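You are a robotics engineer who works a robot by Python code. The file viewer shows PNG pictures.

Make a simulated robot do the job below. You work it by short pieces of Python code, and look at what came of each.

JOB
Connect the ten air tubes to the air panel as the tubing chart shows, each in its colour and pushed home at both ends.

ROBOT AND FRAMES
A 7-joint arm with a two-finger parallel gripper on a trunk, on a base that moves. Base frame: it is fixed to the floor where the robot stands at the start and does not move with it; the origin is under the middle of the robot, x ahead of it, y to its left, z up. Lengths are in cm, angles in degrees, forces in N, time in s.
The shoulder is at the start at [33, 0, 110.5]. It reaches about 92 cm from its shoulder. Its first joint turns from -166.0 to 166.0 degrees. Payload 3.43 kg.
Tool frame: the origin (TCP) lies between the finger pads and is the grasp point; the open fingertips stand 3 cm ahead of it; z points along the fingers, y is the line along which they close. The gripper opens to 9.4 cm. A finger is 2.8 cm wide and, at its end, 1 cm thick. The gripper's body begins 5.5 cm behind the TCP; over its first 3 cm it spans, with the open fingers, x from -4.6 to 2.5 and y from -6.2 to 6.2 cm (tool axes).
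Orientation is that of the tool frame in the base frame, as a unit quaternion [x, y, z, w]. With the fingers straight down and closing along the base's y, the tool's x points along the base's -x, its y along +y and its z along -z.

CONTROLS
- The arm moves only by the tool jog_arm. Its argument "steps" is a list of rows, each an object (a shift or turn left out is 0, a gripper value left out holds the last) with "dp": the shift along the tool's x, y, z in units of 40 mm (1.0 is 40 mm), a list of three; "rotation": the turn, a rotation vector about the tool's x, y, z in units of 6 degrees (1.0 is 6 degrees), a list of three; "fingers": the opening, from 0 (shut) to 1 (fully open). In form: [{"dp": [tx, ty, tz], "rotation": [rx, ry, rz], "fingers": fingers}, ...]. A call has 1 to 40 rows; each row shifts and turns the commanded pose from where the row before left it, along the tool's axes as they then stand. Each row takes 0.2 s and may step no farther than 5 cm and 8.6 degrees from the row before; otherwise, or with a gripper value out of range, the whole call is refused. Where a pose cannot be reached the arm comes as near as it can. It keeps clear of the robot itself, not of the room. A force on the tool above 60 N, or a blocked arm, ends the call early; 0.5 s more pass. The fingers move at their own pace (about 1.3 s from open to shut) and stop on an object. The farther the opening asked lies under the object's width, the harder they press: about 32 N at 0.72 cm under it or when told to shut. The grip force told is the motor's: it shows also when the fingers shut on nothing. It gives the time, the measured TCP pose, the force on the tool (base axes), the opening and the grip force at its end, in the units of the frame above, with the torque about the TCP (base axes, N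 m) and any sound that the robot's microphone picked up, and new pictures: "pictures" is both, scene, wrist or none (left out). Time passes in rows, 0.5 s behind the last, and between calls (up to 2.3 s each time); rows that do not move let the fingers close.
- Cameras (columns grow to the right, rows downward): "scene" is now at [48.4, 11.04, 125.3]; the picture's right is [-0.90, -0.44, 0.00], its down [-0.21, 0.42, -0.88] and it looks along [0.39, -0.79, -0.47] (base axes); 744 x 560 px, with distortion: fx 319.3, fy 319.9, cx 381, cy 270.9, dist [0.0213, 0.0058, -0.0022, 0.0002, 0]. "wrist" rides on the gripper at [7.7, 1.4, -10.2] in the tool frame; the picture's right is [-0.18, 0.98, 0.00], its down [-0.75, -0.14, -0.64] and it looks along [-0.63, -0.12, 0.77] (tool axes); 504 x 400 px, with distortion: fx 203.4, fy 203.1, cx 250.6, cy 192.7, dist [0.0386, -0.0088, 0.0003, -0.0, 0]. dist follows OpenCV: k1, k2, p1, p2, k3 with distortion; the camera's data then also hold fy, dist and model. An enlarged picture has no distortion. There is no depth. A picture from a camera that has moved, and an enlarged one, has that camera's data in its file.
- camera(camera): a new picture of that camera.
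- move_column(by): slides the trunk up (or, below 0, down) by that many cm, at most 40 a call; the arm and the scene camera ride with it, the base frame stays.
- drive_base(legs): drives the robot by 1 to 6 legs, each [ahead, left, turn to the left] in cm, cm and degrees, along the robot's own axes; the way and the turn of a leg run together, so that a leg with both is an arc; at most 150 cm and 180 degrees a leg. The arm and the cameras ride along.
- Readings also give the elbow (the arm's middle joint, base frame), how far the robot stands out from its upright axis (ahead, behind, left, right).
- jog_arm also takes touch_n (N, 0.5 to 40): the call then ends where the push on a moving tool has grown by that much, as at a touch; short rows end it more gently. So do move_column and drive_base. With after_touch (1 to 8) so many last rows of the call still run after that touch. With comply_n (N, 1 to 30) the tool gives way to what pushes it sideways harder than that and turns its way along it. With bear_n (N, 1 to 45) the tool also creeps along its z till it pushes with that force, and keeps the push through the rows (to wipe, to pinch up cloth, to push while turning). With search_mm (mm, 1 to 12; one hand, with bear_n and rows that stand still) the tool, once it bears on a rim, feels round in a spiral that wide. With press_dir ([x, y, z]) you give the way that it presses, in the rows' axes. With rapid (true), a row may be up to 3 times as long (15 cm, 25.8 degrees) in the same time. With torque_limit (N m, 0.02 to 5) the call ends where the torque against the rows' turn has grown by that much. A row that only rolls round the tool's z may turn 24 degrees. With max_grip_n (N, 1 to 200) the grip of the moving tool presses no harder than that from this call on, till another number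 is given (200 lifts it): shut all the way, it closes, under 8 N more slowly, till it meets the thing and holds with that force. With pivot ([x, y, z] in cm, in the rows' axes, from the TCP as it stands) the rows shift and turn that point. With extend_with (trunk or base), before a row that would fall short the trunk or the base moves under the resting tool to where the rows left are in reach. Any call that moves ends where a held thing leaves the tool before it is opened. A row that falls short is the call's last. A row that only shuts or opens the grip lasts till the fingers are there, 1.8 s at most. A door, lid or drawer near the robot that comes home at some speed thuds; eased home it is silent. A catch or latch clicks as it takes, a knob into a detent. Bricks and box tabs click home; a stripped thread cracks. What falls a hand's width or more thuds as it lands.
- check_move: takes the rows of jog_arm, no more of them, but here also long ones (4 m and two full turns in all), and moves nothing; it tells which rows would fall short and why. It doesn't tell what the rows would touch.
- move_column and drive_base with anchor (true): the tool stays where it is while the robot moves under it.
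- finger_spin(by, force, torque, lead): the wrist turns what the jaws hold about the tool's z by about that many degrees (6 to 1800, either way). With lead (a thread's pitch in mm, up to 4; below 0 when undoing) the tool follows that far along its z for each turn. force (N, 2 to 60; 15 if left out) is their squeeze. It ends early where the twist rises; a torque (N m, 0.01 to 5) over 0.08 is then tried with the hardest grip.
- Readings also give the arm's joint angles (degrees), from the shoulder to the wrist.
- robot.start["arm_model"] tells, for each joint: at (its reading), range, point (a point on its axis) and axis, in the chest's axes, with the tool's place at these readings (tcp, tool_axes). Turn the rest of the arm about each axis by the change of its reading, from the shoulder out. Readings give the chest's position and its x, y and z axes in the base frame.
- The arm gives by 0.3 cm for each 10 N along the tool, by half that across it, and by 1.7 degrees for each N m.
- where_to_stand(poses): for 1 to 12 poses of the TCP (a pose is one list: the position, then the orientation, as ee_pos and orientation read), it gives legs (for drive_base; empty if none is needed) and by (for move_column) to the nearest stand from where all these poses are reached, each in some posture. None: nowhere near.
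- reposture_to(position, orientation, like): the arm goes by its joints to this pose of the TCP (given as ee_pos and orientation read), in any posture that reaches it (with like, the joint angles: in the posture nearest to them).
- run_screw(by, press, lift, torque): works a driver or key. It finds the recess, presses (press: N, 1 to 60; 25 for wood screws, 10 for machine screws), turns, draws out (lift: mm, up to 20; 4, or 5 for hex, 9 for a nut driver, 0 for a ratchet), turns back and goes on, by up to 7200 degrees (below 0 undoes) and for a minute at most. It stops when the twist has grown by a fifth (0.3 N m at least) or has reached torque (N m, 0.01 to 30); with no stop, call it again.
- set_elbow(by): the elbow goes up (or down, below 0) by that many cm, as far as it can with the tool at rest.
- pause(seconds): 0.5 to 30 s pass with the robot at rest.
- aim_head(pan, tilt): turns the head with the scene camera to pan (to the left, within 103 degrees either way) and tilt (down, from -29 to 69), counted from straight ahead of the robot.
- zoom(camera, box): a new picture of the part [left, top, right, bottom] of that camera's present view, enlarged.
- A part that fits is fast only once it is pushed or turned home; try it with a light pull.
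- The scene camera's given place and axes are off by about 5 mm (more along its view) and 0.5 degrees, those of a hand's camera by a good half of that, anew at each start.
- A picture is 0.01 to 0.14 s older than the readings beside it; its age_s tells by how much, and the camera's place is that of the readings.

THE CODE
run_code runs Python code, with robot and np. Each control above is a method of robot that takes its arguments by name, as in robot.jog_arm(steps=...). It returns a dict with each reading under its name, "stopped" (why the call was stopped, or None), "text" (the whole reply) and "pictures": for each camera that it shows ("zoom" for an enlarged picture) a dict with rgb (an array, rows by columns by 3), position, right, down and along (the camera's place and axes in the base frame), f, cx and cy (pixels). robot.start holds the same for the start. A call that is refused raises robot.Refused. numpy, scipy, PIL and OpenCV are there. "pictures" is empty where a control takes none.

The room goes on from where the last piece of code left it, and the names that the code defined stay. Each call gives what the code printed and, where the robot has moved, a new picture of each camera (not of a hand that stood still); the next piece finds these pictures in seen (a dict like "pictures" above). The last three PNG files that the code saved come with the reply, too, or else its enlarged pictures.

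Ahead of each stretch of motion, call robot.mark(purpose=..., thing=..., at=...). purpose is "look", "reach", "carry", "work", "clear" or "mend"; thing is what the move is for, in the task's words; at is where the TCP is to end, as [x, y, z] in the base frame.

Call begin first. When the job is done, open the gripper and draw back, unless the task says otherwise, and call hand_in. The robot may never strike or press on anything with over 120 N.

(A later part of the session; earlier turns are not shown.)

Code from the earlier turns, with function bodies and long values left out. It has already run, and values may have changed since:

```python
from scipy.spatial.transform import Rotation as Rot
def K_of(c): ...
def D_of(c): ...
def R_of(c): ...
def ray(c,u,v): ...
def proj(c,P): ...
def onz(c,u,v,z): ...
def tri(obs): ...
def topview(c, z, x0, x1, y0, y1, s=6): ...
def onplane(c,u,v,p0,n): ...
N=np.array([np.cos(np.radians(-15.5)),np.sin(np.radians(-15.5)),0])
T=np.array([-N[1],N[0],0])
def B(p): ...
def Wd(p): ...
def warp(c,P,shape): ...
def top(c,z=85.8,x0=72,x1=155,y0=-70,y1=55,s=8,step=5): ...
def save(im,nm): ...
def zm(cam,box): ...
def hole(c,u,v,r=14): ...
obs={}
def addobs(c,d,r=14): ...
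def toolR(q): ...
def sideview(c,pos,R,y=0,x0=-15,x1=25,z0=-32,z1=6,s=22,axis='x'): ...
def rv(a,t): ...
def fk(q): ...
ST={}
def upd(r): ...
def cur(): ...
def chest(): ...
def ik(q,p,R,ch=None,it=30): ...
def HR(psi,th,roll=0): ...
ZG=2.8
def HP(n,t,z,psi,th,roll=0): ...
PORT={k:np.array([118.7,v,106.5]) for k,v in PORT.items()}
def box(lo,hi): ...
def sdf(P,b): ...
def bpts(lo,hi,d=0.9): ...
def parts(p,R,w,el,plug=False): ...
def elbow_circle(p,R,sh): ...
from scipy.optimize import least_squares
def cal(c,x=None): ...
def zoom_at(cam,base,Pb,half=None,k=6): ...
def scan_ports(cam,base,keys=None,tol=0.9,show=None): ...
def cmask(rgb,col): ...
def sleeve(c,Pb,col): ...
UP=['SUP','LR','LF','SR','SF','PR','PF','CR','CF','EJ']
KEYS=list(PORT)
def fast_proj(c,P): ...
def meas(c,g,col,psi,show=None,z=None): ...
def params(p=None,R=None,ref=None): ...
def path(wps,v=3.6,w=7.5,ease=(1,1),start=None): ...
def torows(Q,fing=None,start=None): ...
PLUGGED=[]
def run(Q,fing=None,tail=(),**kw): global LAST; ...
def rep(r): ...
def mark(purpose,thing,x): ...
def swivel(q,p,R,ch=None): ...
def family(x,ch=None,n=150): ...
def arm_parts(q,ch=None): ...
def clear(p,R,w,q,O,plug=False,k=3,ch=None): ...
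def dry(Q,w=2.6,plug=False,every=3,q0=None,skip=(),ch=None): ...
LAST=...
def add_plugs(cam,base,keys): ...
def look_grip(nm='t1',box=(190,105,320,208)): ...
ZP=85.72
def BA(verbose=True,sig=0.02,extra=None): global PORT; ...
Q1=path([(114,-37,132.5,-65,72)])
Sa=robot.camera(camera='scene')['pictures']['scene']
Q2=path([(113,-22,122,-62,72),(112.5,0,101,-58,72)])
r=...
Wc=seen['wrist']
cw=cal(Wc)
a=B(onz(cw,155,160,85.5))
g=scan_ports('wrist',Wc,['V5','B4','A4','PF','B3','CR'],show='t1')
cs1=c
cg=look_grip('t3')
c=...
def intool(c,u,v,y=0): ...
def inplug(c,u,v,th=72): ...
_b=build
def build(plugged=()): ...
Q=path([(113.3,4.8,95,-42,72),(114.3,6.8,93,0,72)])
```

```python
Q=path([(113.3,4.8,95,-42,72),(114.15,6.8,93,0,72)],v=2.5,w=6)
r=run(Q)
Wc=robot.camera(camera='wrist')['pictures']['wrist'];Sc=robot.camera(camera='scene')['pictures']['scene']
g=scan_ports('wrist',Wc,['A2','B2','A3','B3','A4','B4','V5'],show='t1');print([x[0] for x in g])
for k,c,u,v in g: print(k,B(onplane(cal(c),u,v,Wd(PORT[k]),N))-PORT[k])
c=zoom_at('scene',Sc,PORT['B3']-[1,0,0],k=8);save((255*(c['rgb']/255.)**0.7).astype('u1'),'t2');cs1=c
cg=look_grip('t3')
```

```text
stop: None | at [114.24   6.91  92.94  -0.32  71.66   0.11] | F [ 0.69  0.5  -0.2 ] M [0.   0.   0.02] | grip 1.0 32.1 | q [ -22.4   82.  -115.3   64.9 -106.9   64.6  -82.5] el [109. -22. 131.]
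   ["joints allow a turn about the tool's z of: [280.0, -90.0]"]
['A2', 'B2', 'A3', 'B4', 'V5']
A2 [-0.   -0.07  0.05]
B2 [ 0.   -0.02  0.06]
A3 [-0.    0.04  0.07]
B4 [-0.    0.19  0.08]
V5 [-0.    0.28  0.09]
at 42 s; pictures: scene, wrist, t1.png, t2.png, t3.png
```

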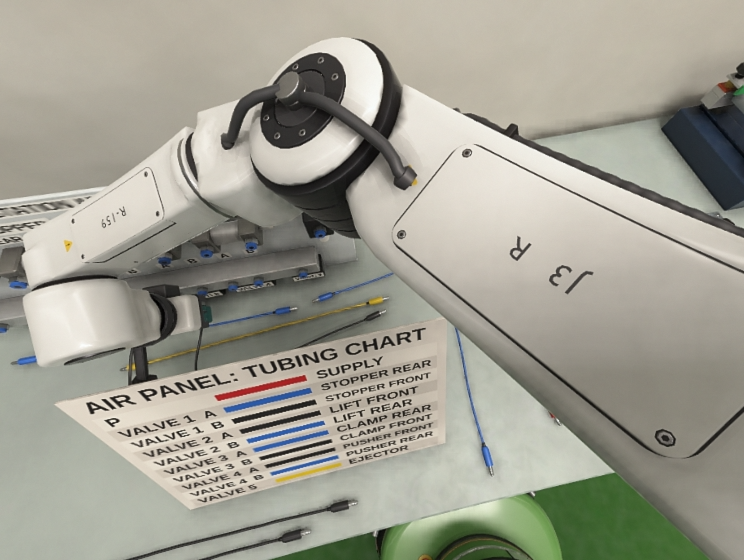

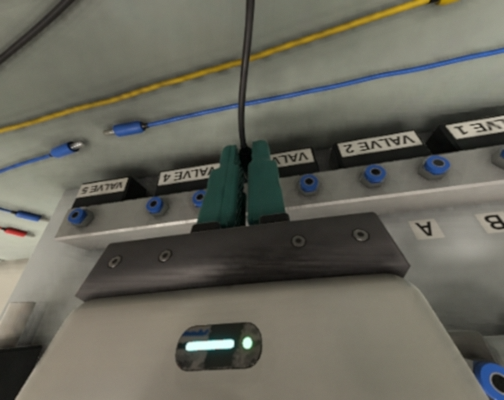

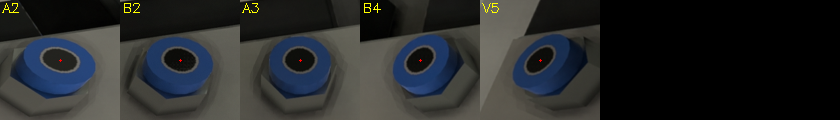

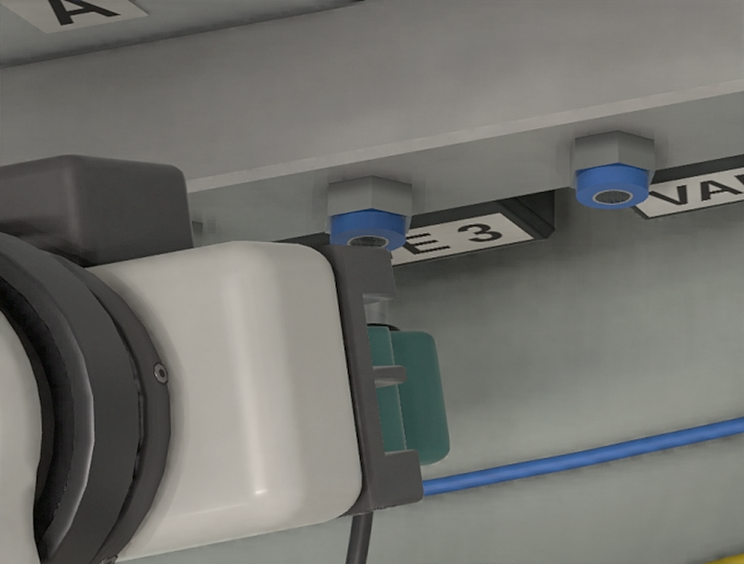

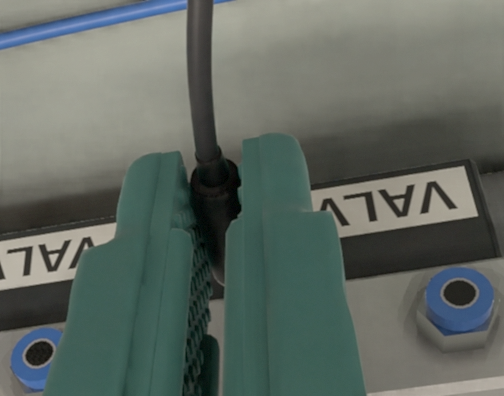

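```python
for k,c,u,v in g: obs[k].append((c,u,v))
def shift_rows(ds):
    R=cur()[1];return [{'dp':(R.T@np.array(d,float)/4).round(5).tolist()} for d in ds]
mark('work','black tube into valve 3 B',(116.4,6.8,93,0,72))
r=upd(robot.jog_arm(steps=shift_rows([[.25,0,0]]*11),touch_n=12));rep(r)
cg=look_grip('t3')
c=zoom_at('scene',Sc,PORT['B3']-[1,0,0],k=8);save((255*(c['rgb']/255.)**0.7).astype('u1'),'t2')
```

```text
stop: stopped in row 11: the force on the tool changed by as much as was asked; the commanded pose now lies on the row's line, as far along as the tool got | at [116.34   6.86  92.96   0.04  71.78   0.15] | F [0.98 2.45 2.8 ] M [ 0.06 -0.14  0.07] | grip 1.0 32.0 | q [ -22.    81.5 -114.7   61.4 -105.9   63.7  -86.7] el [109. -22. 131.]
   ["joints allow a turn about the tool's z of: [280.0, -80.0]", 'heard: snap', "stopped in row 11: the force on the tool changed by as much as was asked; the commanded pose now lies on the row's line, as far along as the tool got"]
at 45 s; pictures: scene, wrist, t3.png, t2.png
```

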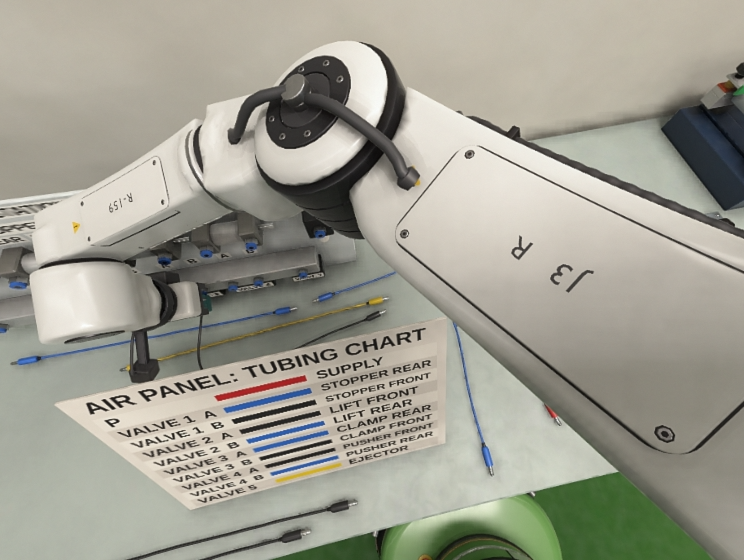

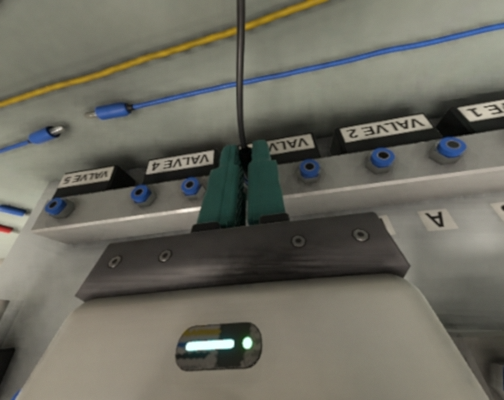

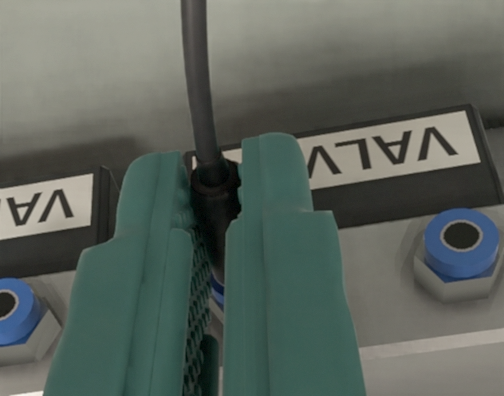

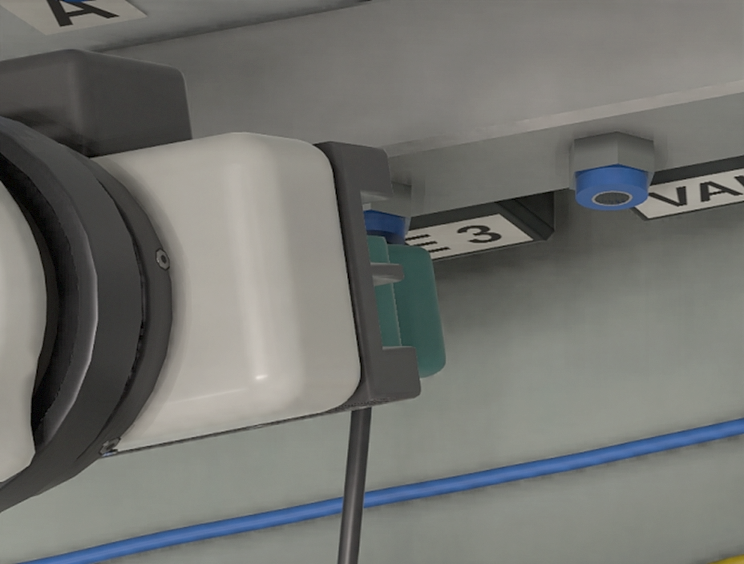

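```python
Wc=seen['wrist']
g=scan_ports('wrist',Wc,['A2','B2','A3','A4','B4','V5'],show='t1')
for k,c,u,v in g: obs[k].append((c,u,v))
PP,vv=BA()
def locate(g,verbose=True):
    """offset (true - read) of the hand, and turn, from ports seen by the wrist camera"""
    G=params()[:3]
    def res(x):
        Rx=Rot.from_rotvec(np.radians(x[3:])).as_matrix();o=[]
        for k,c,u,v in g:
            P=G+Rx.T@(PORT[k]-G-x[:3]);w,d=fast_proj(cal(c),Wd(P));o+=list((w-[u,v])*d/c['f']/0.015)
        return np.r_[o,x[:3]/0.1,x[3:]/0.15]
    s=least_squares(res,np.zeros(6),loss='soft_l1')
    if verbose:print('true-read',s.x,'res',np.abs(s.fun[:-6]).max().round(1),[a[0] for a in g])
    return G+s.x[:3]
Gs=locate(g);print('seated G - port',Gs-PORT['B3'])
r=upd(robot.jog_arm(steps=shift_rows([[-.12,0,0]]*4),touch_n=4));rep(r)
```

```text
scene [ 0.34  0.49 -0.2   0.1   0.21  0.07] [0.12 0.16 0.14 0.12 0.09 0.1 ]
wrist [0.25 0.11 0.02 0.2  0.12 0.2 ] [0.1  0.12 0.1  0.12 0.1  0.08]
n0,n1,slope,z0,z1,zplug [118.28 118.29   0.4   92.99 106.    85.79] [0.08 0.08 0.18 0.11 0.11 0.1 ]
{'SUP': 44.13, 'LR': 36.33, 'LF': 29.93, 'SR': 24.13, 'SF': 17.74, 'PR': 11.94, 'PF': 5.54, 'CR': -0.26, 'CF': -6.65, 'EJ': -16.85, 'P': 39.14, 'A1': 31.44, 'B1': 26.84, 'A2': 21.43, 'B2': 16.84, 'A3': 11.44, 'B3': 6.84, 'A4': 1.45, 'B4': -3.15, 'V5': -11.35} 0.105
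rms 0.026 worst [('b3r', 6, array([ 0.12, -0.  ])), ('b2r', 1, array([-0.11,  0.03])), ('b2r', 7, array([-0.1 , -0.03])), ('b2r', 10, array([ 0.06, -0.07]))]
true-read [ 0.05  0.05  0.07  0.05 -0.    0.04] res 0.1 ['A2', 'B2', 'A3', 'A4', 'B4', 'V5']
seated G - port [-1.92  0.07  0.04]
stop: stopped in row 3: the force on the tool changed by as much as was asked; the commanded pose now lies on the row's line, as far along as the tool got | at [116.34   6.85  92.94   0.32  71.6    0.48] | F [-0.14  2.76  0.5 ] M [ 0.06 -0.07  0.1 ] | grip 1.0 32.2 | q [ -21.8   81.6 -114.9   61.9 -106.2   63.3  -86.5] el [109. -22. 131.]
   ["joints allow a turn about the tool's z of: [280.0, -80.0]", "stopped in row 3: the force on the tool changed by as much as was asked; the commanded pose now lies on the row's line, as far along as the tool got"]
at 46 s; pictures: scene, wrist, t1.png
```

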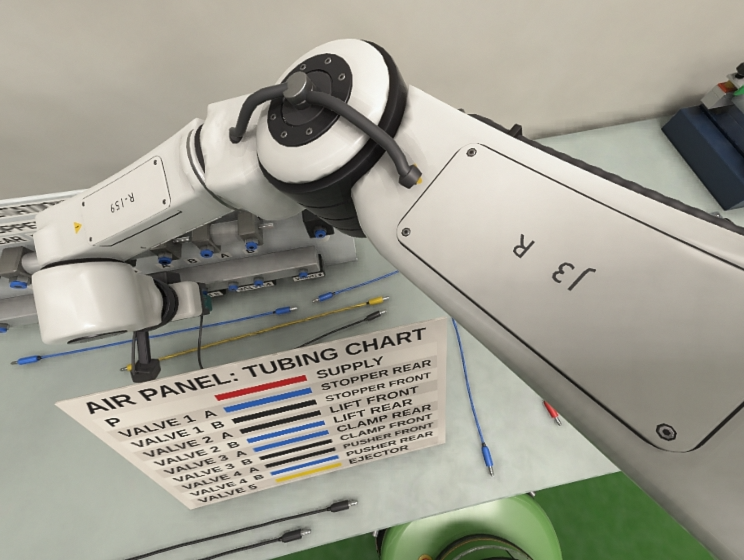

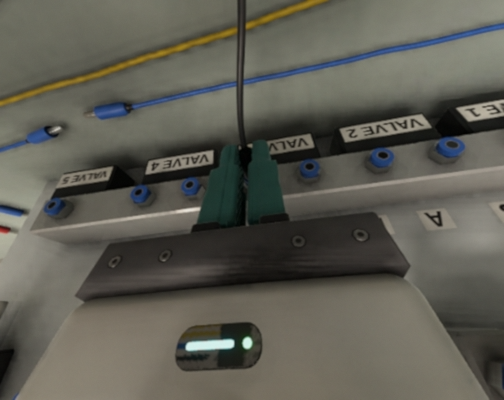

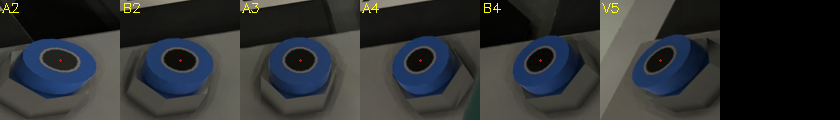

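```python
PLUGGED.append('B3')
x=(127.6,-32.8,89.5,8,72)
Q=path([(115.5,6.8,95.2,0,72),(115.2,2,95.4,0,72),(115.2,-24,95.4,0,72),(119,-31,94.5,3,72),x]);dry(Q,w=3.0,every=4);print(robot.check_move(steps=torows(Q))['text'])
def release(w=2.8):
    return upd(robot.jog_arm(steps=[{'fingers':w/9.4}]))
def run(Q,fing=None,head=(),tail=(),**kw):
    global LAST
    rows=list(head)+torows(Q,fing)+list(tail)
    for i in range(0,len(rows),40):
        r=upd(robot.jog_arm(steps=rows[i:i+40],**kw))
        if r['stopped']:break
    LAST=np.array(Q[-1]);rep(r);return r
def rep(r):
    print('stop:',r['stopped'] and r['stopped'][:70],'| at',params(),'| F',B(ST['contact_force']),'M',B(ST['moment']),'| grip',ST['grip_width'],ST['finger_force'],'| q',ST['joint angles'].round(0),'el',B(ST['elbow']).round(0))
    known=('time_s','ee_pos','orientation','contact_force','moment','grip_width','finger_force','joint angles','elbow','trunk travel','robot x','stands out','chest','head pan','joints allow','stopped in')
    ex=[l for l in r['text'].split('\n') if not l.startswith(known)]
    if ex:print('  ',ex)
```

```text
0 [115.8   6.8  94.5   0.1  71.9   0.2] q [ -21.   83. -114.   64. -105.   65.  -86.] el [109. -22. 132.] 
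4 [115.2  -6.6  95.4   0.   72.    0. ] q [  -3.   90. -120.   91. -112.   63.  -75.] el [113. -34. 136.] 
8 [115.2 -20.8  95.4   0.   72.    0. ] q [  15.   95. -126.  109. -119.   58.  -73.] el [113. -46. 139.] 
12 [121.4 -31.9  93.5   4.5  72.    0. ] q [  27.   98. -135.  103. -117.   41.  -92.] el [110. -53. 141.] 
15 [127.6 -32.8  89.5   8.   72.    0. ] q [  24.   93. -138.   86. -106.   32. -112.] el [111. -52. 137.] 
n 16 tight: [(0.9, 'fing', 'plugB3', 0), (1.1, 'box', 'fPF', 0), (1.2, 'cam', 'chart', 2), (1.3, 'box', 'fCF', 4), (1.3, 'box', 'fEJ', 6), (1.4, 'box', 'fCR', 2)]
every row is in reach
at 46 s; pictures: scene, wrist
```

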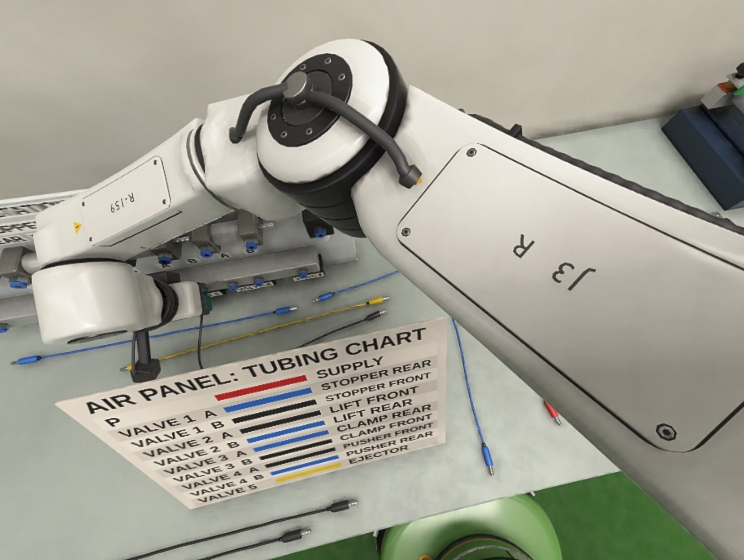

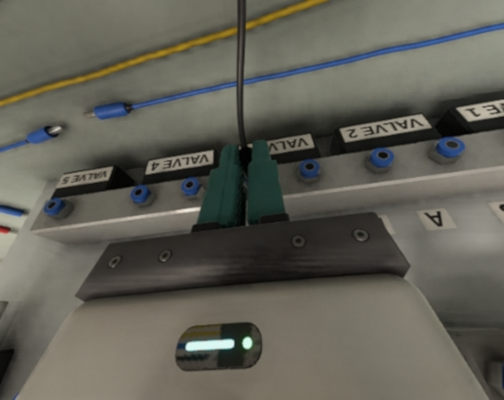

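```python
def off_plug(k,dz=2.2,dn=-1.0):
    g=params();a=g.copy();b=g.copy();a[0]+=dn*.5;a[2]+=dz*.6;b[0]+=dn;b[2]+=dz
    return np.array([a,b])
mark('clear','black tube in valve 3 B',(115.3,6.8,95.2,0,72))
release()
Q0=off_plug('B3');r=run(Q0)
cg=look_grip('t2')
mark('reach','blue tube for valve 3 A',(128.2,-32.8,ZP,8,72))
Q=path([(115.2,-24,95.3,0,72),(119,-31,94.5,3,72),x]);r=run(Q,{3:3.2})
Wc=robot.camera(camera='wrist')['pictures']['wrist']
c=zoom_at('wrist',Wc,[128.4,-32.8,ZP],k=3);m=meas(c,np.array([128.4,-32.8]),'blue',8,'t1');print(m)
```

```text
stop: None | at [115.35   6.66  95.1   -0.33  71.65  -0.  ] | F [ 0.27 -0.24  0.8 ] M [0.04 0.01 0.  ] | grip 2.78 0.1 | q [ -21.   84. -114.   66. -105.   66.  -84.] el [109. -23. 133.]
stop: None | at [127.84 -32.63  89.33   8.22  72.37   0.2 ] | F [-0.67 -0.19 -0.1 ] M [-0.01  0.02 -0.02] | grip 3.2 0.1 | q [  31.   86. -128.   85. -111.   41. -119.] el [109. -55. 134.]
[128.05 -32.86  19.3    3.01   1.1 ]
at 51 s; pictures: scene, wrist, t2.png, t1.png
```

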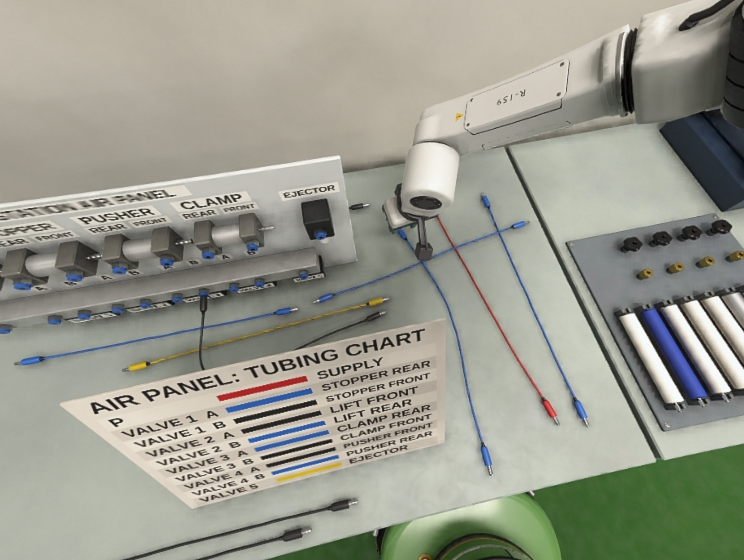

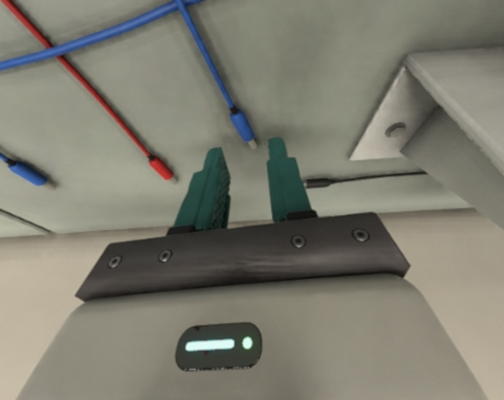

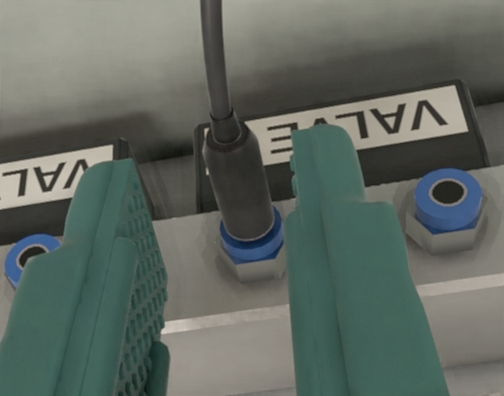

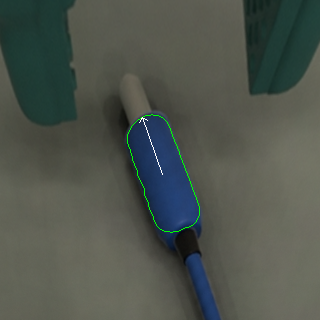

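```python
def grasp(g,psi,th=72,roll=0,zend=85.42,w=None):
    z0=params()[2];zt=85.68-(1.4*np.cos(np.radians(72))-1.4*abs(np.cos(np.radians(th))))*0.8
    Q=path([(g[0],g[1],min(z0-.5,zt+1.5),psi,th,roll)],v=2.2,w=6,ease=(0,0))
    r=run(Q,None if w is None else {0:w}) if False else None
    Q=np.vstack([Q,[(g[0],g[1],zt+d,psi,th,roll) for d in(0.7,0.3,0.1,-0.1,-0.3)]])
    r=run(Q,None if w is None else {0:w},tail=[{'fingers':0.0}],touch_n=3,after_touch=1)
    return r
def gpt(m,back=0.6): return m[:2]-back*np.array([np.cos(np.radians(m[2])),np.sin(np.radians(m[2]))])
print(proj(cal(seen['scene']),[Wd([100.43,11.5,111.62]),Wd([100.93,-30.54,111.38]),Wd([86.01,-30.93,85.33])]))
print(gpt(m));r=grasp(gpt(m),m[2])
cg=look_grip('t2')
```

```text
[[ 59.77 404.74]
 [446.88 318.62]
 [446.17 440.96]]
[127.48 -33.06]
stop: stopped in row 8: the force on the tool changed by as much as was aske | at [127.33 -33.19  85.68  19.21  72.04  -0.01] | F [-0.15  0.17  2.2 ] M [-0.03 -0.03 -0.01] | grip 0.99 32.1 | q [  33.   81. -129.   81. -111.   36. -134.] el [108. -56. 131.]
at 54 s; pictures: scene, wrist, t2.png
```

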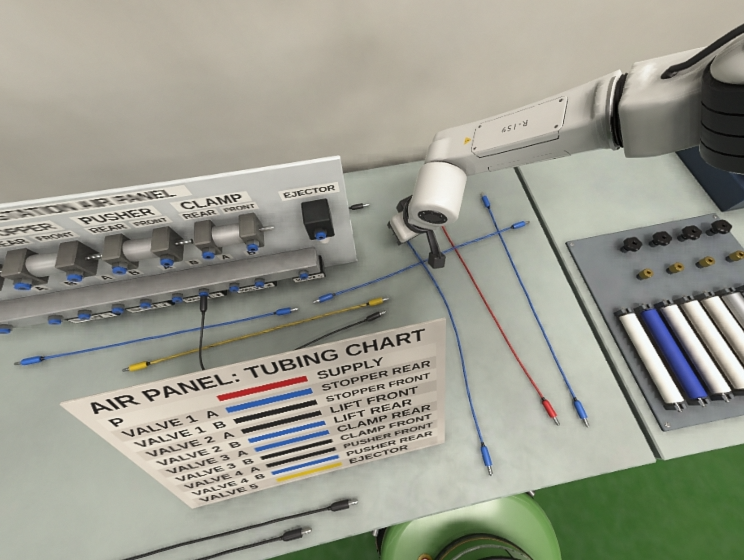

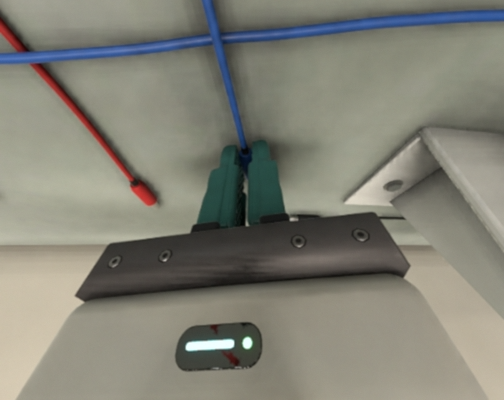

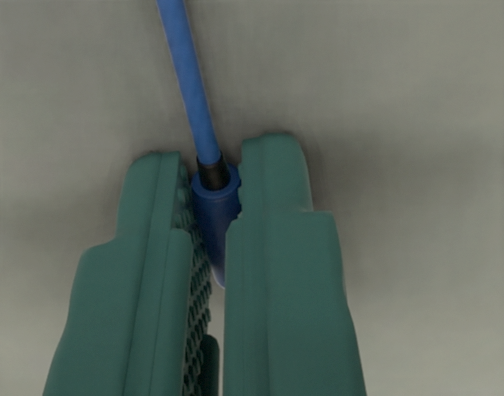

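```python
AIM=np.array([0,0.08,0.05])
def pre(k,gap=0.75,tip=3.4,th=72,roll=0): 
    p=PORT[k]+AIM;return (p[0]-tip-gap,p[1],p[2],0,th,roll)
Q1=path([(130,-34.5,100,17,72),(131,-36,123,15,72),(120,-30,124,20,72),(113.5,-17,118,40,72),(113.3,1,104.5,58,72),(113.8,8,96.2,52,72)],v=3.4);q=dry(Q1,plug=72,w=1.2)
Q2=path([(114,10.5,94.2,30,72),pre('A3')],start=Q1[-1],v=2.5,w=6);dry(Q2,plug=72,w=1.2,q0=q)
print(len(Q1),len(Q2),robot.check_move(steps=torows(np.vstack([Q1,Q2]))[:40])['text'])
```

```text
0 [127.7 -33.3  87.1  18.9  72.   -0. ] q [  33.   82. -128.   82. -110.   37. -134.] el [108. -56. 132.] 
3 [129.7 -34.3  97.   17.4  72.   -0. ] q [  36.   93. -124.   89. -101.   42. -137.] el [108. -59. 138.] 
6 [130.4 -35.  107.1  16.3  72.    0. ] q [  40.  102. -117.   94.  -91.   48. -141.] el [106. -60. 145.] 
9 [130.8 -35.7 117.1  15.4  72.    0. ] q [  44.  110. -110.   95.  -81.   54. -146.] el [104. -61. 151.] 
12 [127.2 -34.3 123.7  16.3  72.    0. ] q [  48.  118. -103.  102.  -75.   58. -145.] el [101. -61. 155.] 
15 [118.9 -28.7 123.8  21.5  72.    0. ] q [  47.  123. -100.  117.  -78.   55. -133.] el [100. -60. 158.] 
18 [114.2 -20.5 120.   34.9  72.    0. ] q [  34.  120. -104.  121.  -84.   52. -128.] el [105. -54. 157.] 
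21 [113.4 -11.8 114.8  46.7  72.    0. ] q [  18.  113. -110.  113.  -90.   51. -130.] el [110. -46. 152.] 
24 [113.3  -3.7 108.7  55.9  72.    0. ] q [   5.  104. -114.  101.  -94.   50. -137.] el [113. -39. 146.] 
27 [113.4   3.6 101.7  57.1  72.    0. ] q [  -7.   94. -118.   86.  -97.   48. -139.] el [112. -31. 140.] 
30 [113.8   8.   96.2  52.   72.    0. ] q [ -15.   87. -119.   73.  -98.   48. -136.] el [111. -26. 135.] 
n 31 tight: [(0.8, 'body', 'fPF', 30), (1.2, 'cam', 'chart', 28), (1.4, 'fing', 'table', 0), (1.7, 'box', 'fPF', 29), (1.7, 'pin', 'table', 0), (2.0, 'body', 'cyl', 29)]
0 [113.8   8.4  95.9  49.5  72.    0. ] q [ -16.   87. -119.   72.  -99.   48. -133.] el [110. -25. 135.] 
3 [114.   10.3  94.4  33.2  72.    0. ] q [ -23.   85. -119.   65. -100.   52. -116.] el [109. -22. 134.] 
6 [114.1  11.1  93.5  16.9  72.    0. ] q [ -27.   83. -119.   58. -100.   56. -102.] el [107. -19. 133.] 
9 [114.2  11.5  93.1   1.9  72.    0. ] q [ -31.   82. -119.   52.  -98.   61.  -90.] el [105. -17. 132.] 
10 [114.2  11.5  93.   -0.   72.    0. ] q [ -32.   82. -119.   51.  -98.   61.  -89.] el [105. -17. 132.] 
n 11 tight: [(0.8, 'cam', 'chart', 5), (1.0, 'body', 'fPF', 0), (1.0, 'fing', 'plugB3', 2), (1.0, 'pin', 'fA3', 8), (2.1, 'body', 'cyl', 0), (2.1, 'box', 'fPF', 0)]
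31 11 every row is in reach
at 54 s; pictures: scene, wrist
```

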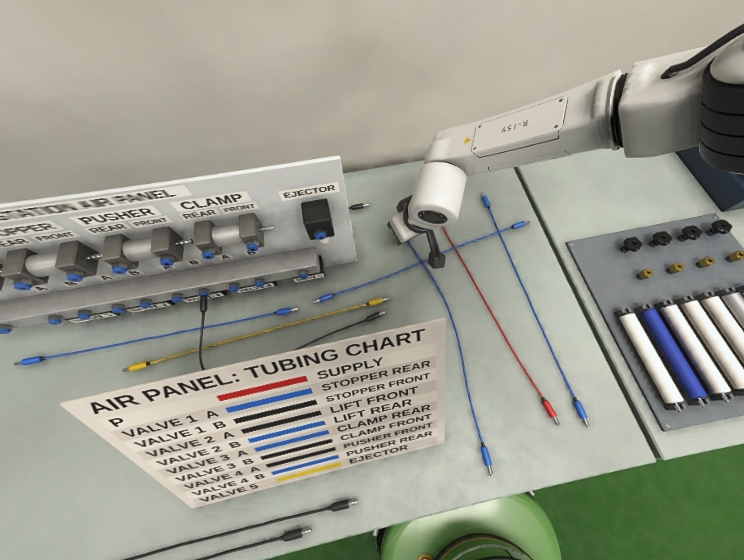

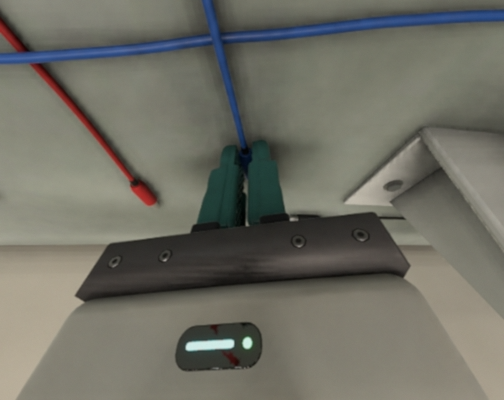

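```python
Q1=path([(130,-34.5,100,17,72),(131,-36,123,15,72),(120,-30,124,22,72),(113,-17,118,48,72),(112.4,1,104.5,70,72),(112.7,8,96,66,72)],v=3.4);q=dry(Q1,plug=72,w=1.2,every=0)
Q2=path([(113.7,10.6,93.8,42,72),(114.3,11.3,93.1,20,72),pre('A3')],start=Q1[-1],v=2.5,w=6.5);dry(Q2,plug=72,w=1.2,q0=q,every=0)
print(robot.check_move(steps=torows(Q1))['text'])
mark('carry','blue tube to valve 3 A',pre('A3'))
r=run(Q1)
Sc=robot.camera(camera='scene')['pictures']['scene'];Wc=robot.camera(camera='wrist')['pictures']['wrist']
c=zoom_at('scene',Sc,params()[:3],k=6);save((255*(c['rgb']/255.)**0.7).astype('u1'),'t2');cs1=c
cg=look_grip('t3')
```

```text
n 31 tight: [(1.2, 'body', 'fPF', 29), (1.4, 'fing', 'table', 0), (1.7, 'pin', 'table', 0), (2.1, 'fing', 'plugB3', 30), (2.4, 'body', 'fCR', 28), (2.5, 'body', 'cyl', 28)]
n 12 tight: [(0.9, 'pin', 'fA3', 8), (1.0, 'fing', 'plugB3', 2), (1.2, 'cam', 'chart', 8), (1.3, 'body', 'fPF', 0), (2.1, 'wrist', 'chart', 10), (2.2, 'fing', 'fA3', 6)]
every row is in reach
stop: None | at [112.55   8.05  95.99  66.19  72.2   -0.03] | F [ 0.62  0.38 -0.6 ] M [0.03 0.01 0.02] | grip 0.99 32.0 | q [ -10.   80. -109.   74. -103.   53. -155.] el [111. -29. 131.]
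at 61 s; pictures: scene, wrist, t2.png, t3.png
```

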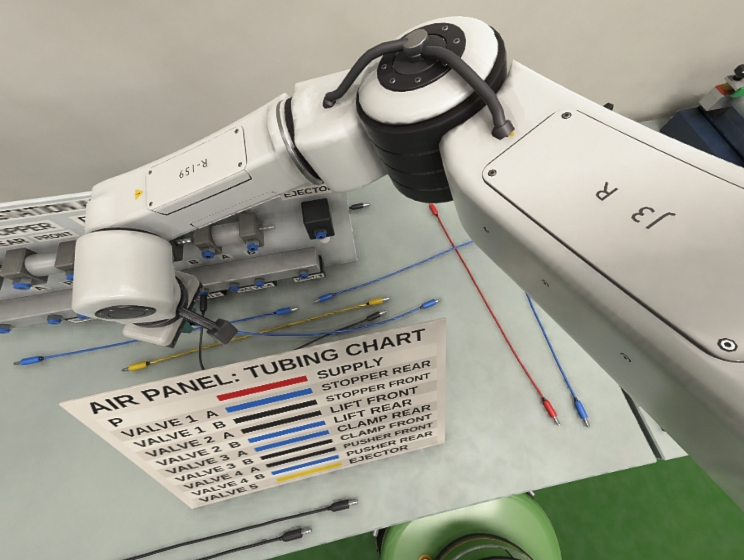

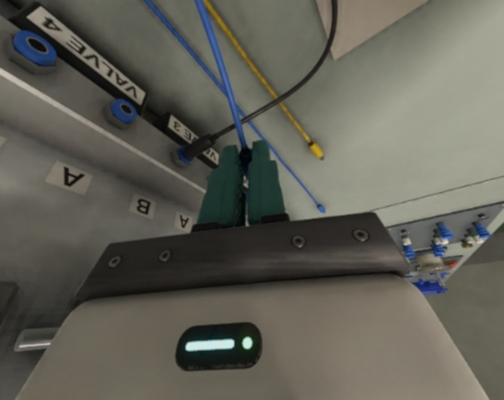

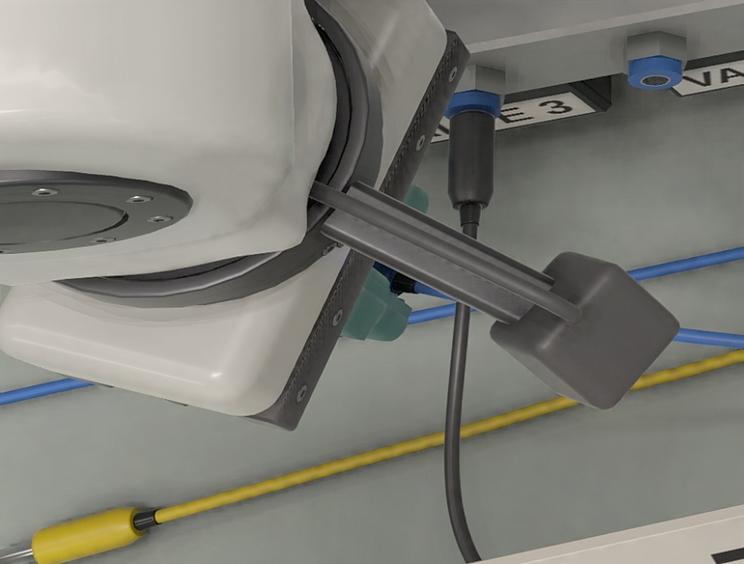

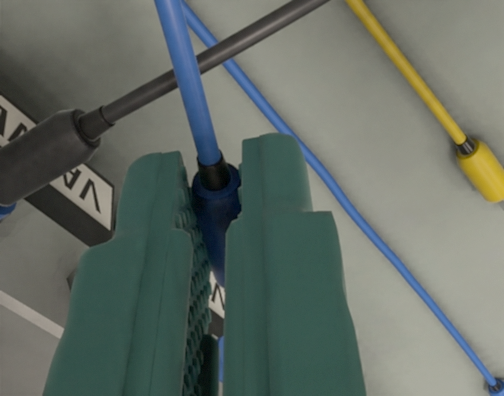

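```python
def near_ports(k):
    row=[a for a in KEYS if (a in UP)==(k in UP) and a!=k and a not in PLUGGED and 3<abs(PORT[a][1]-PORT[k][1])<26]
    if k in UP: row+=[a for a in KEYS if a not in UP and a not in PLUGGED and abs(PORT[a][1]-PORT[k][1])<15]
    return row
def align(k,show='t1'):
    Wc=robot.camera(camera='wrist')['pictures']['wrist']
    g=scan_ports('wrist',Wc,near_ports(k),tol=0.5,show=show)
    G=locate(g) if g else params()[:3]
    e=PORT[k]+AIM-G;print(k,'to go',e);return e
def insert(k,e,depth=1.92,F=12):
    L=e[0]-depth+0.55;n=int(np.ceil((L-0.2)/0.3))
    ds=[[0.2,e[1],e[2]]]+[[(L-0.2)/n,0,0]]*n
    mark('work',CUR+' into '+NAME[k],(PORT[k][0]-depth,PORT[k][1],PORT[k][2],0,params()[4],params()[5]))
    r=upd(robot.jog_arm(steps=shift_rows(ds),touch_n=F));rep(r);print('   G-port',params()[:3]-PORT[k])
    return 'snap' in r['text']
def tug(k):
    a=params()[0];r=upd(robot.jog_arm(steps=shift_rows([[-.14,0,0]]*4),touch_n=4));ok=bool(r['stopped'])
    print('   light pull:','holds' if ok else 'LOOSE',round(params()[0]-a,2))
    if ok and k not in PLUGGED:PLUGGED.append(k)
    return ok
NAME=dict(P='P',A1='valve 1 A',B1='valve 1 B',A2='valve 2 A',B2='valve 2 B',A3='valve 3 A',B3='valve 3 B',A4='valve 4 A',B4='valve 4 B',V5='valve 5',SUP='supply',LR='lift rear',LF='lift front',SR='stopper rear',SF='stopper front',PR='pusher rear',PF='pusher front',CR='clamp rear',CF='clamp front',EJ='ejector')
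CUR='blue tube'
r=run(path([(113.7,10.6,93.8,42,72),(114.3,11.3,93.1,20,72),pre('A3')],v=2.5,w=6.5))
e=align('A3');cg=look_grip('t3')
```

```text
stop: None | at [114.28  11.48  92.96  -0.1   71.88   0.04] | F [ 0.5  -0.69  0.3 ] M [-0.02 -0.01 -0.01] | grip 0.99 31.9 | q [ -29.   77. -106.   52. -110.   68.  -90.] el [105. -18. 129.]
true-read [-0.02 -0.15  0.05 -0.03 -0.01 -0.12] res 0.4 ['B1', 'A2', 'B2', 'A4', 'B4', 'V5']
A3 to go [4.07 0.19 0.04]
at 64 s; pictures: scene, wrist, t1.png, t3.png
```

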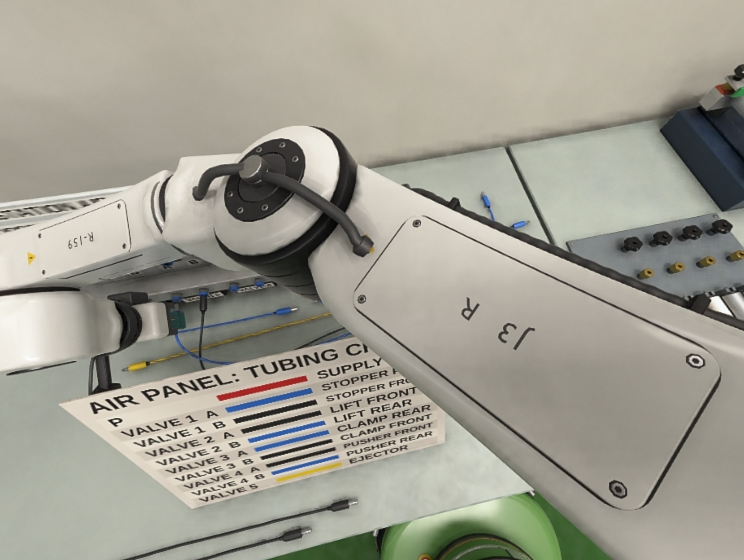

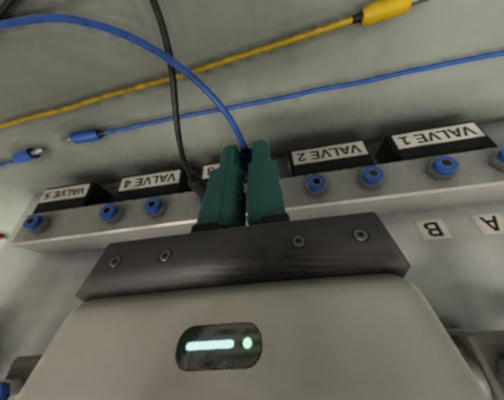

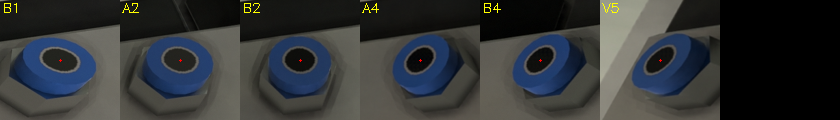

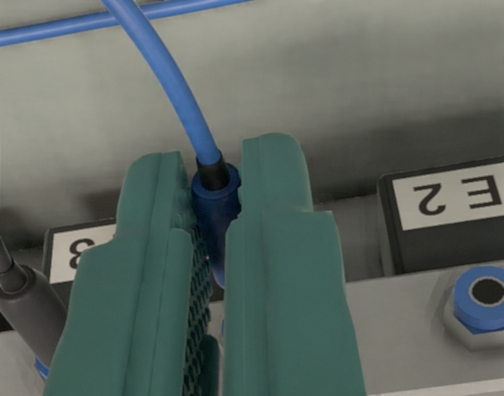

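```python
if insert('A3',e): tug('A3')
cg=look_grip('t3')
```

```text
stop: stopped in row 7: the force on the tool changed by as much as was aske | at [114.85  11.82  93.04   0.12  72.33  -0.17] | F [-2.16 -0.08  1.4 ] M [-0.02  0.04  0.02] | grip 0.99 31.9 | q [ -30.   76. -106.   49. -109.   68.  -92.] el [105. -18. 129.]
   G-port [-3.48  0.38  0.05]
at 66 s; pictures: scene, wrist, t3.png
```

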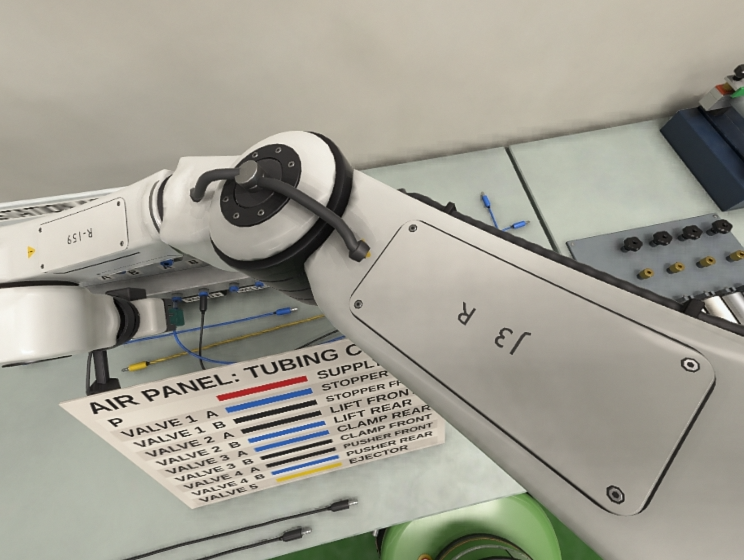

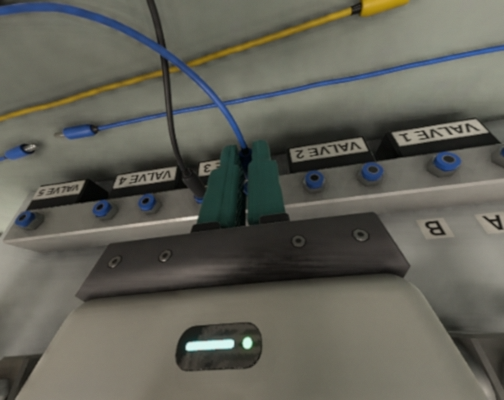

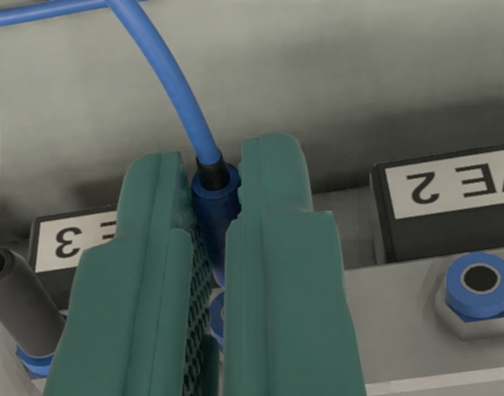

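```python
e=align('A3')
c=zm('wrist',(225,165,265,205));save((255*(c['rgb']/255.)**0.6).astype('u1'),'t2')
print(proj(cal(c),Wd(PORT['A3'])))
```

```text
true-read [-0.08 -0.15  0.07 -0.02 -0.01 -0.01] res 0.4 ['B1', 'A2', 'B2', 'A4', 'B4', 'V5']
A3 to go [ 3.56 -0.14 -0.06]
[[297.96 213.07]]
at 66 s; pictures: t1.png, t2.png
```

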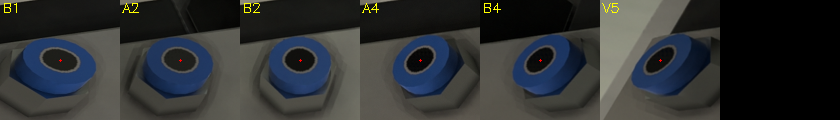

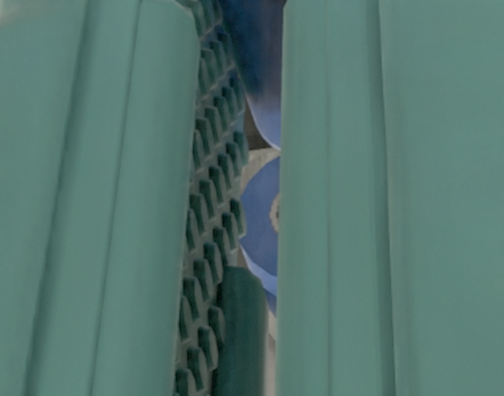

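```python
mark('mend','blue tube into valve 3 A',(116.4,11.5,93,0,72))
r=upd(robot.jog_arm(steps=shift_rows([[-0.2,0,0],[0,-0.18,-0.08]])));rep(r)
e=align('A3')
def press(k,F=15,s=3):
    R=cur()[1]
    r=upd(robot.jog_arm(steps=[{'dp':[0,0,0]}]*3,bear_n=F,search_mm=s,press_dir=(R.T@np.array([1.,0,0])).round(4).tolist()));rep(r);print('   G-port',params()[:3]-PORT[k])
    return 'snap' in r['text']
ok=press('A3')
e=align('A3');cg=look_grip('t3')
```

```text
stop: None | at [114.71  11.52  92.86  -0.3   71.79   0.21] | F [ 0.87  0.97 -0.2 ] M [-0.    0.01 -0.02] | grip 0.99 31.8 | q [ -29.   76. -106.   51. -110.   67.  -90.] el [106. -19. 129.]
true-read [-0.03 -0.14  0.01  0.   -0.   -0.18] res 0.4 ['B1', 'A2', 'B2', 'A4', 'B4', 'V5']
A3 to go [3.65 0.14 0.17]
stop: stopped in row 3: it sank and bears again, or is held from two sides;  | at [116.29  11.45  93.1   -1.09  75.68  -1.05] | F [-2.89 -0.07 -0.2 ] M [-0.03  0.06 -0.04] | grip 0.99 32.0 | q [ -30.   76. -104.   43. -106.   68.  -99.] el [105. -18. 129.]
   ['mean force: [-7.23, 0.82, 1.76]', 'the tool went since the first touch: [1.38, -0.38, 0.21]', 'heard: snap']
   G-port [-2.04  0.01  0.1 ]
true-read [-0.05 -0.   -0.1  -0.08  0.01  0.04] res 0.3 ['B1', 'A2', 'B2', 'A4', 'B4', 'V5']
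A3 to go [2.09 0.08 0.05]
at 71 s; pictures: scene, wrist, t1.png, t3.png
```

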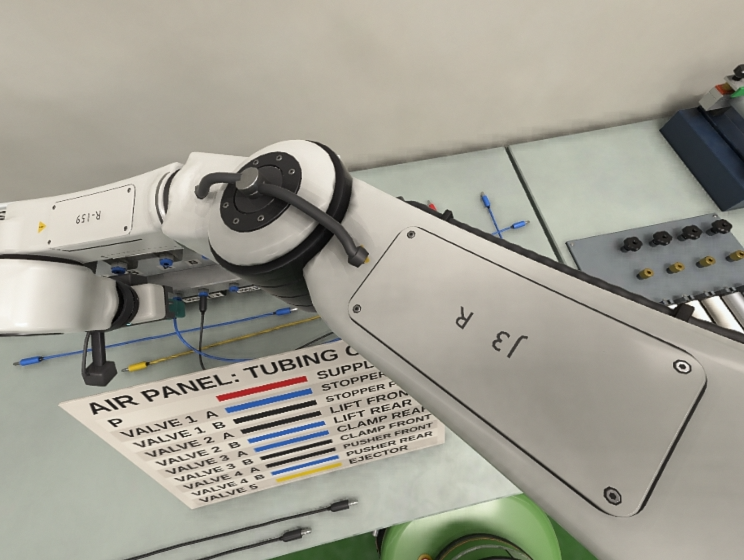

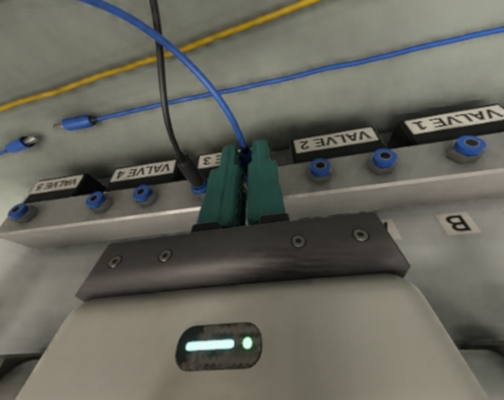

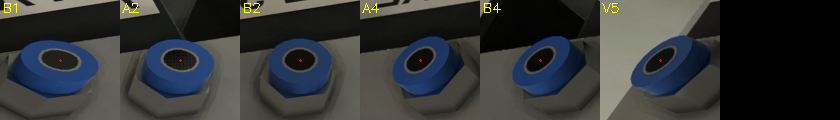

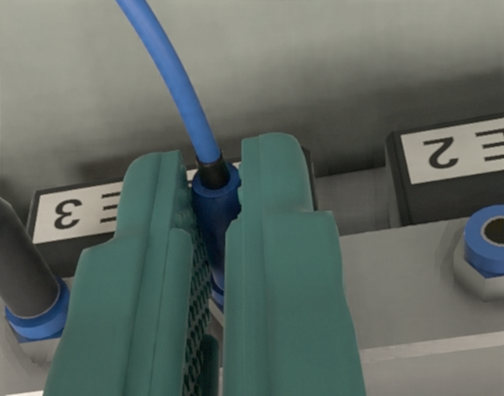

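```python
AIM=np.array([0,0.01,0.0])
def leave(k,dz=2.2,dn=-1.0,th=None,show='t2'):
    g=params();a=g.copy();b=g.copy();a[0]+=dn*.5;a[2]+=dz*.6;b[0]+=dn;b[2]+=dz
    if th is not None: a[3:]=(g[3:]+[0,th,0])/2;b[3:]=[0,th,0]
    mark('clear',CUR+' in '+NAME[k],b)
    release();r=run(np.array([a,b]));look_grip(show);return r
def hover_meas(g,col,psi,show='t1'):
    Wc=robot.camera(camera='wrist')['pictures']['wrist']
    c=zoom_at('wrist',Wc,[g[0],g[1],ZP],k=3);m=meas(c,np.array(g[:2],float),col,psi,show);print('plug',m);return m
def cmask(rgb,col):
    im=rgb.astype(float);r,g,b=im[...,0],im[...,1],im[...,2]
    if col=='blue': return (b-r>0.3*b)&(b>30)&(b-g>0.1*b)
    if col=='red': return (r-g>0.35*r)&(r>30)&(r-b>0.35*r)
    if col=='yellow': return (r-b>0.45*r)&(g-b>0.4*g)&(r>35)
    return im.max(2)<0.55*np.median(im.max(2))
if tug('A3'):
    leave('A3',dn=-0.9,th=72)
    x=(124.5,-59.0,89.5,-84,72)
    Q=path([(115.3,-24,95.3,0,72),(117,-36,95.5,-15,72),(122,-52,93.5,-65,72),x]);dry(Q,w=3.2,every=0);t=robot.check_move(steps=torows(Q))['text'];print(t)
    if t.startswith('every'):
        mark('reach','blue tube for valve 4 B',(124.5,-59,ZP,-84,72));r=run(Q,{4:3.2})
        m=hover_meas((124.5,-59.4),'blue',-84)
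```

```text
light pull: holds -0.0
stop: None | at [115.49  11.52  95.26   0.05  71.91   0.13] | F [-0.32 -0.71  0.  ] M [-0.01 -0.01  0.01] | grip 2.79 0.1 | q [ -28.   79. -106.   53. -109.   69.  -91.] el [106. -19. 131.]
n 24 tight: [(1.2, 'box', 'fCR', 2), (1.2, 'box', 'fEJ', 7), (1.2, 'box', 'fPF', 1), (1.2, 'box', 'fPR', 0), (1.2, 'fing', 'plugA3', 0), (1.2, 'fing', 'plugB3', 0)]
every row is in reach
stop: None | at [124.37 -59.04  89.7  -84.17  71.97   0.14] | F [-0.79  0.61  0.2 ] M [-0.03 -0.01  0.04] | grip 3.21 0.1 | q [  50.   87. -126.   78. -104.   62.  -59.] el [102. -65. 133.]
plug [124.4  -59.64 -83.08   3.09   1.1 ]
at 80 s; pictures: scene, wrist, t2.png, t1.png
```

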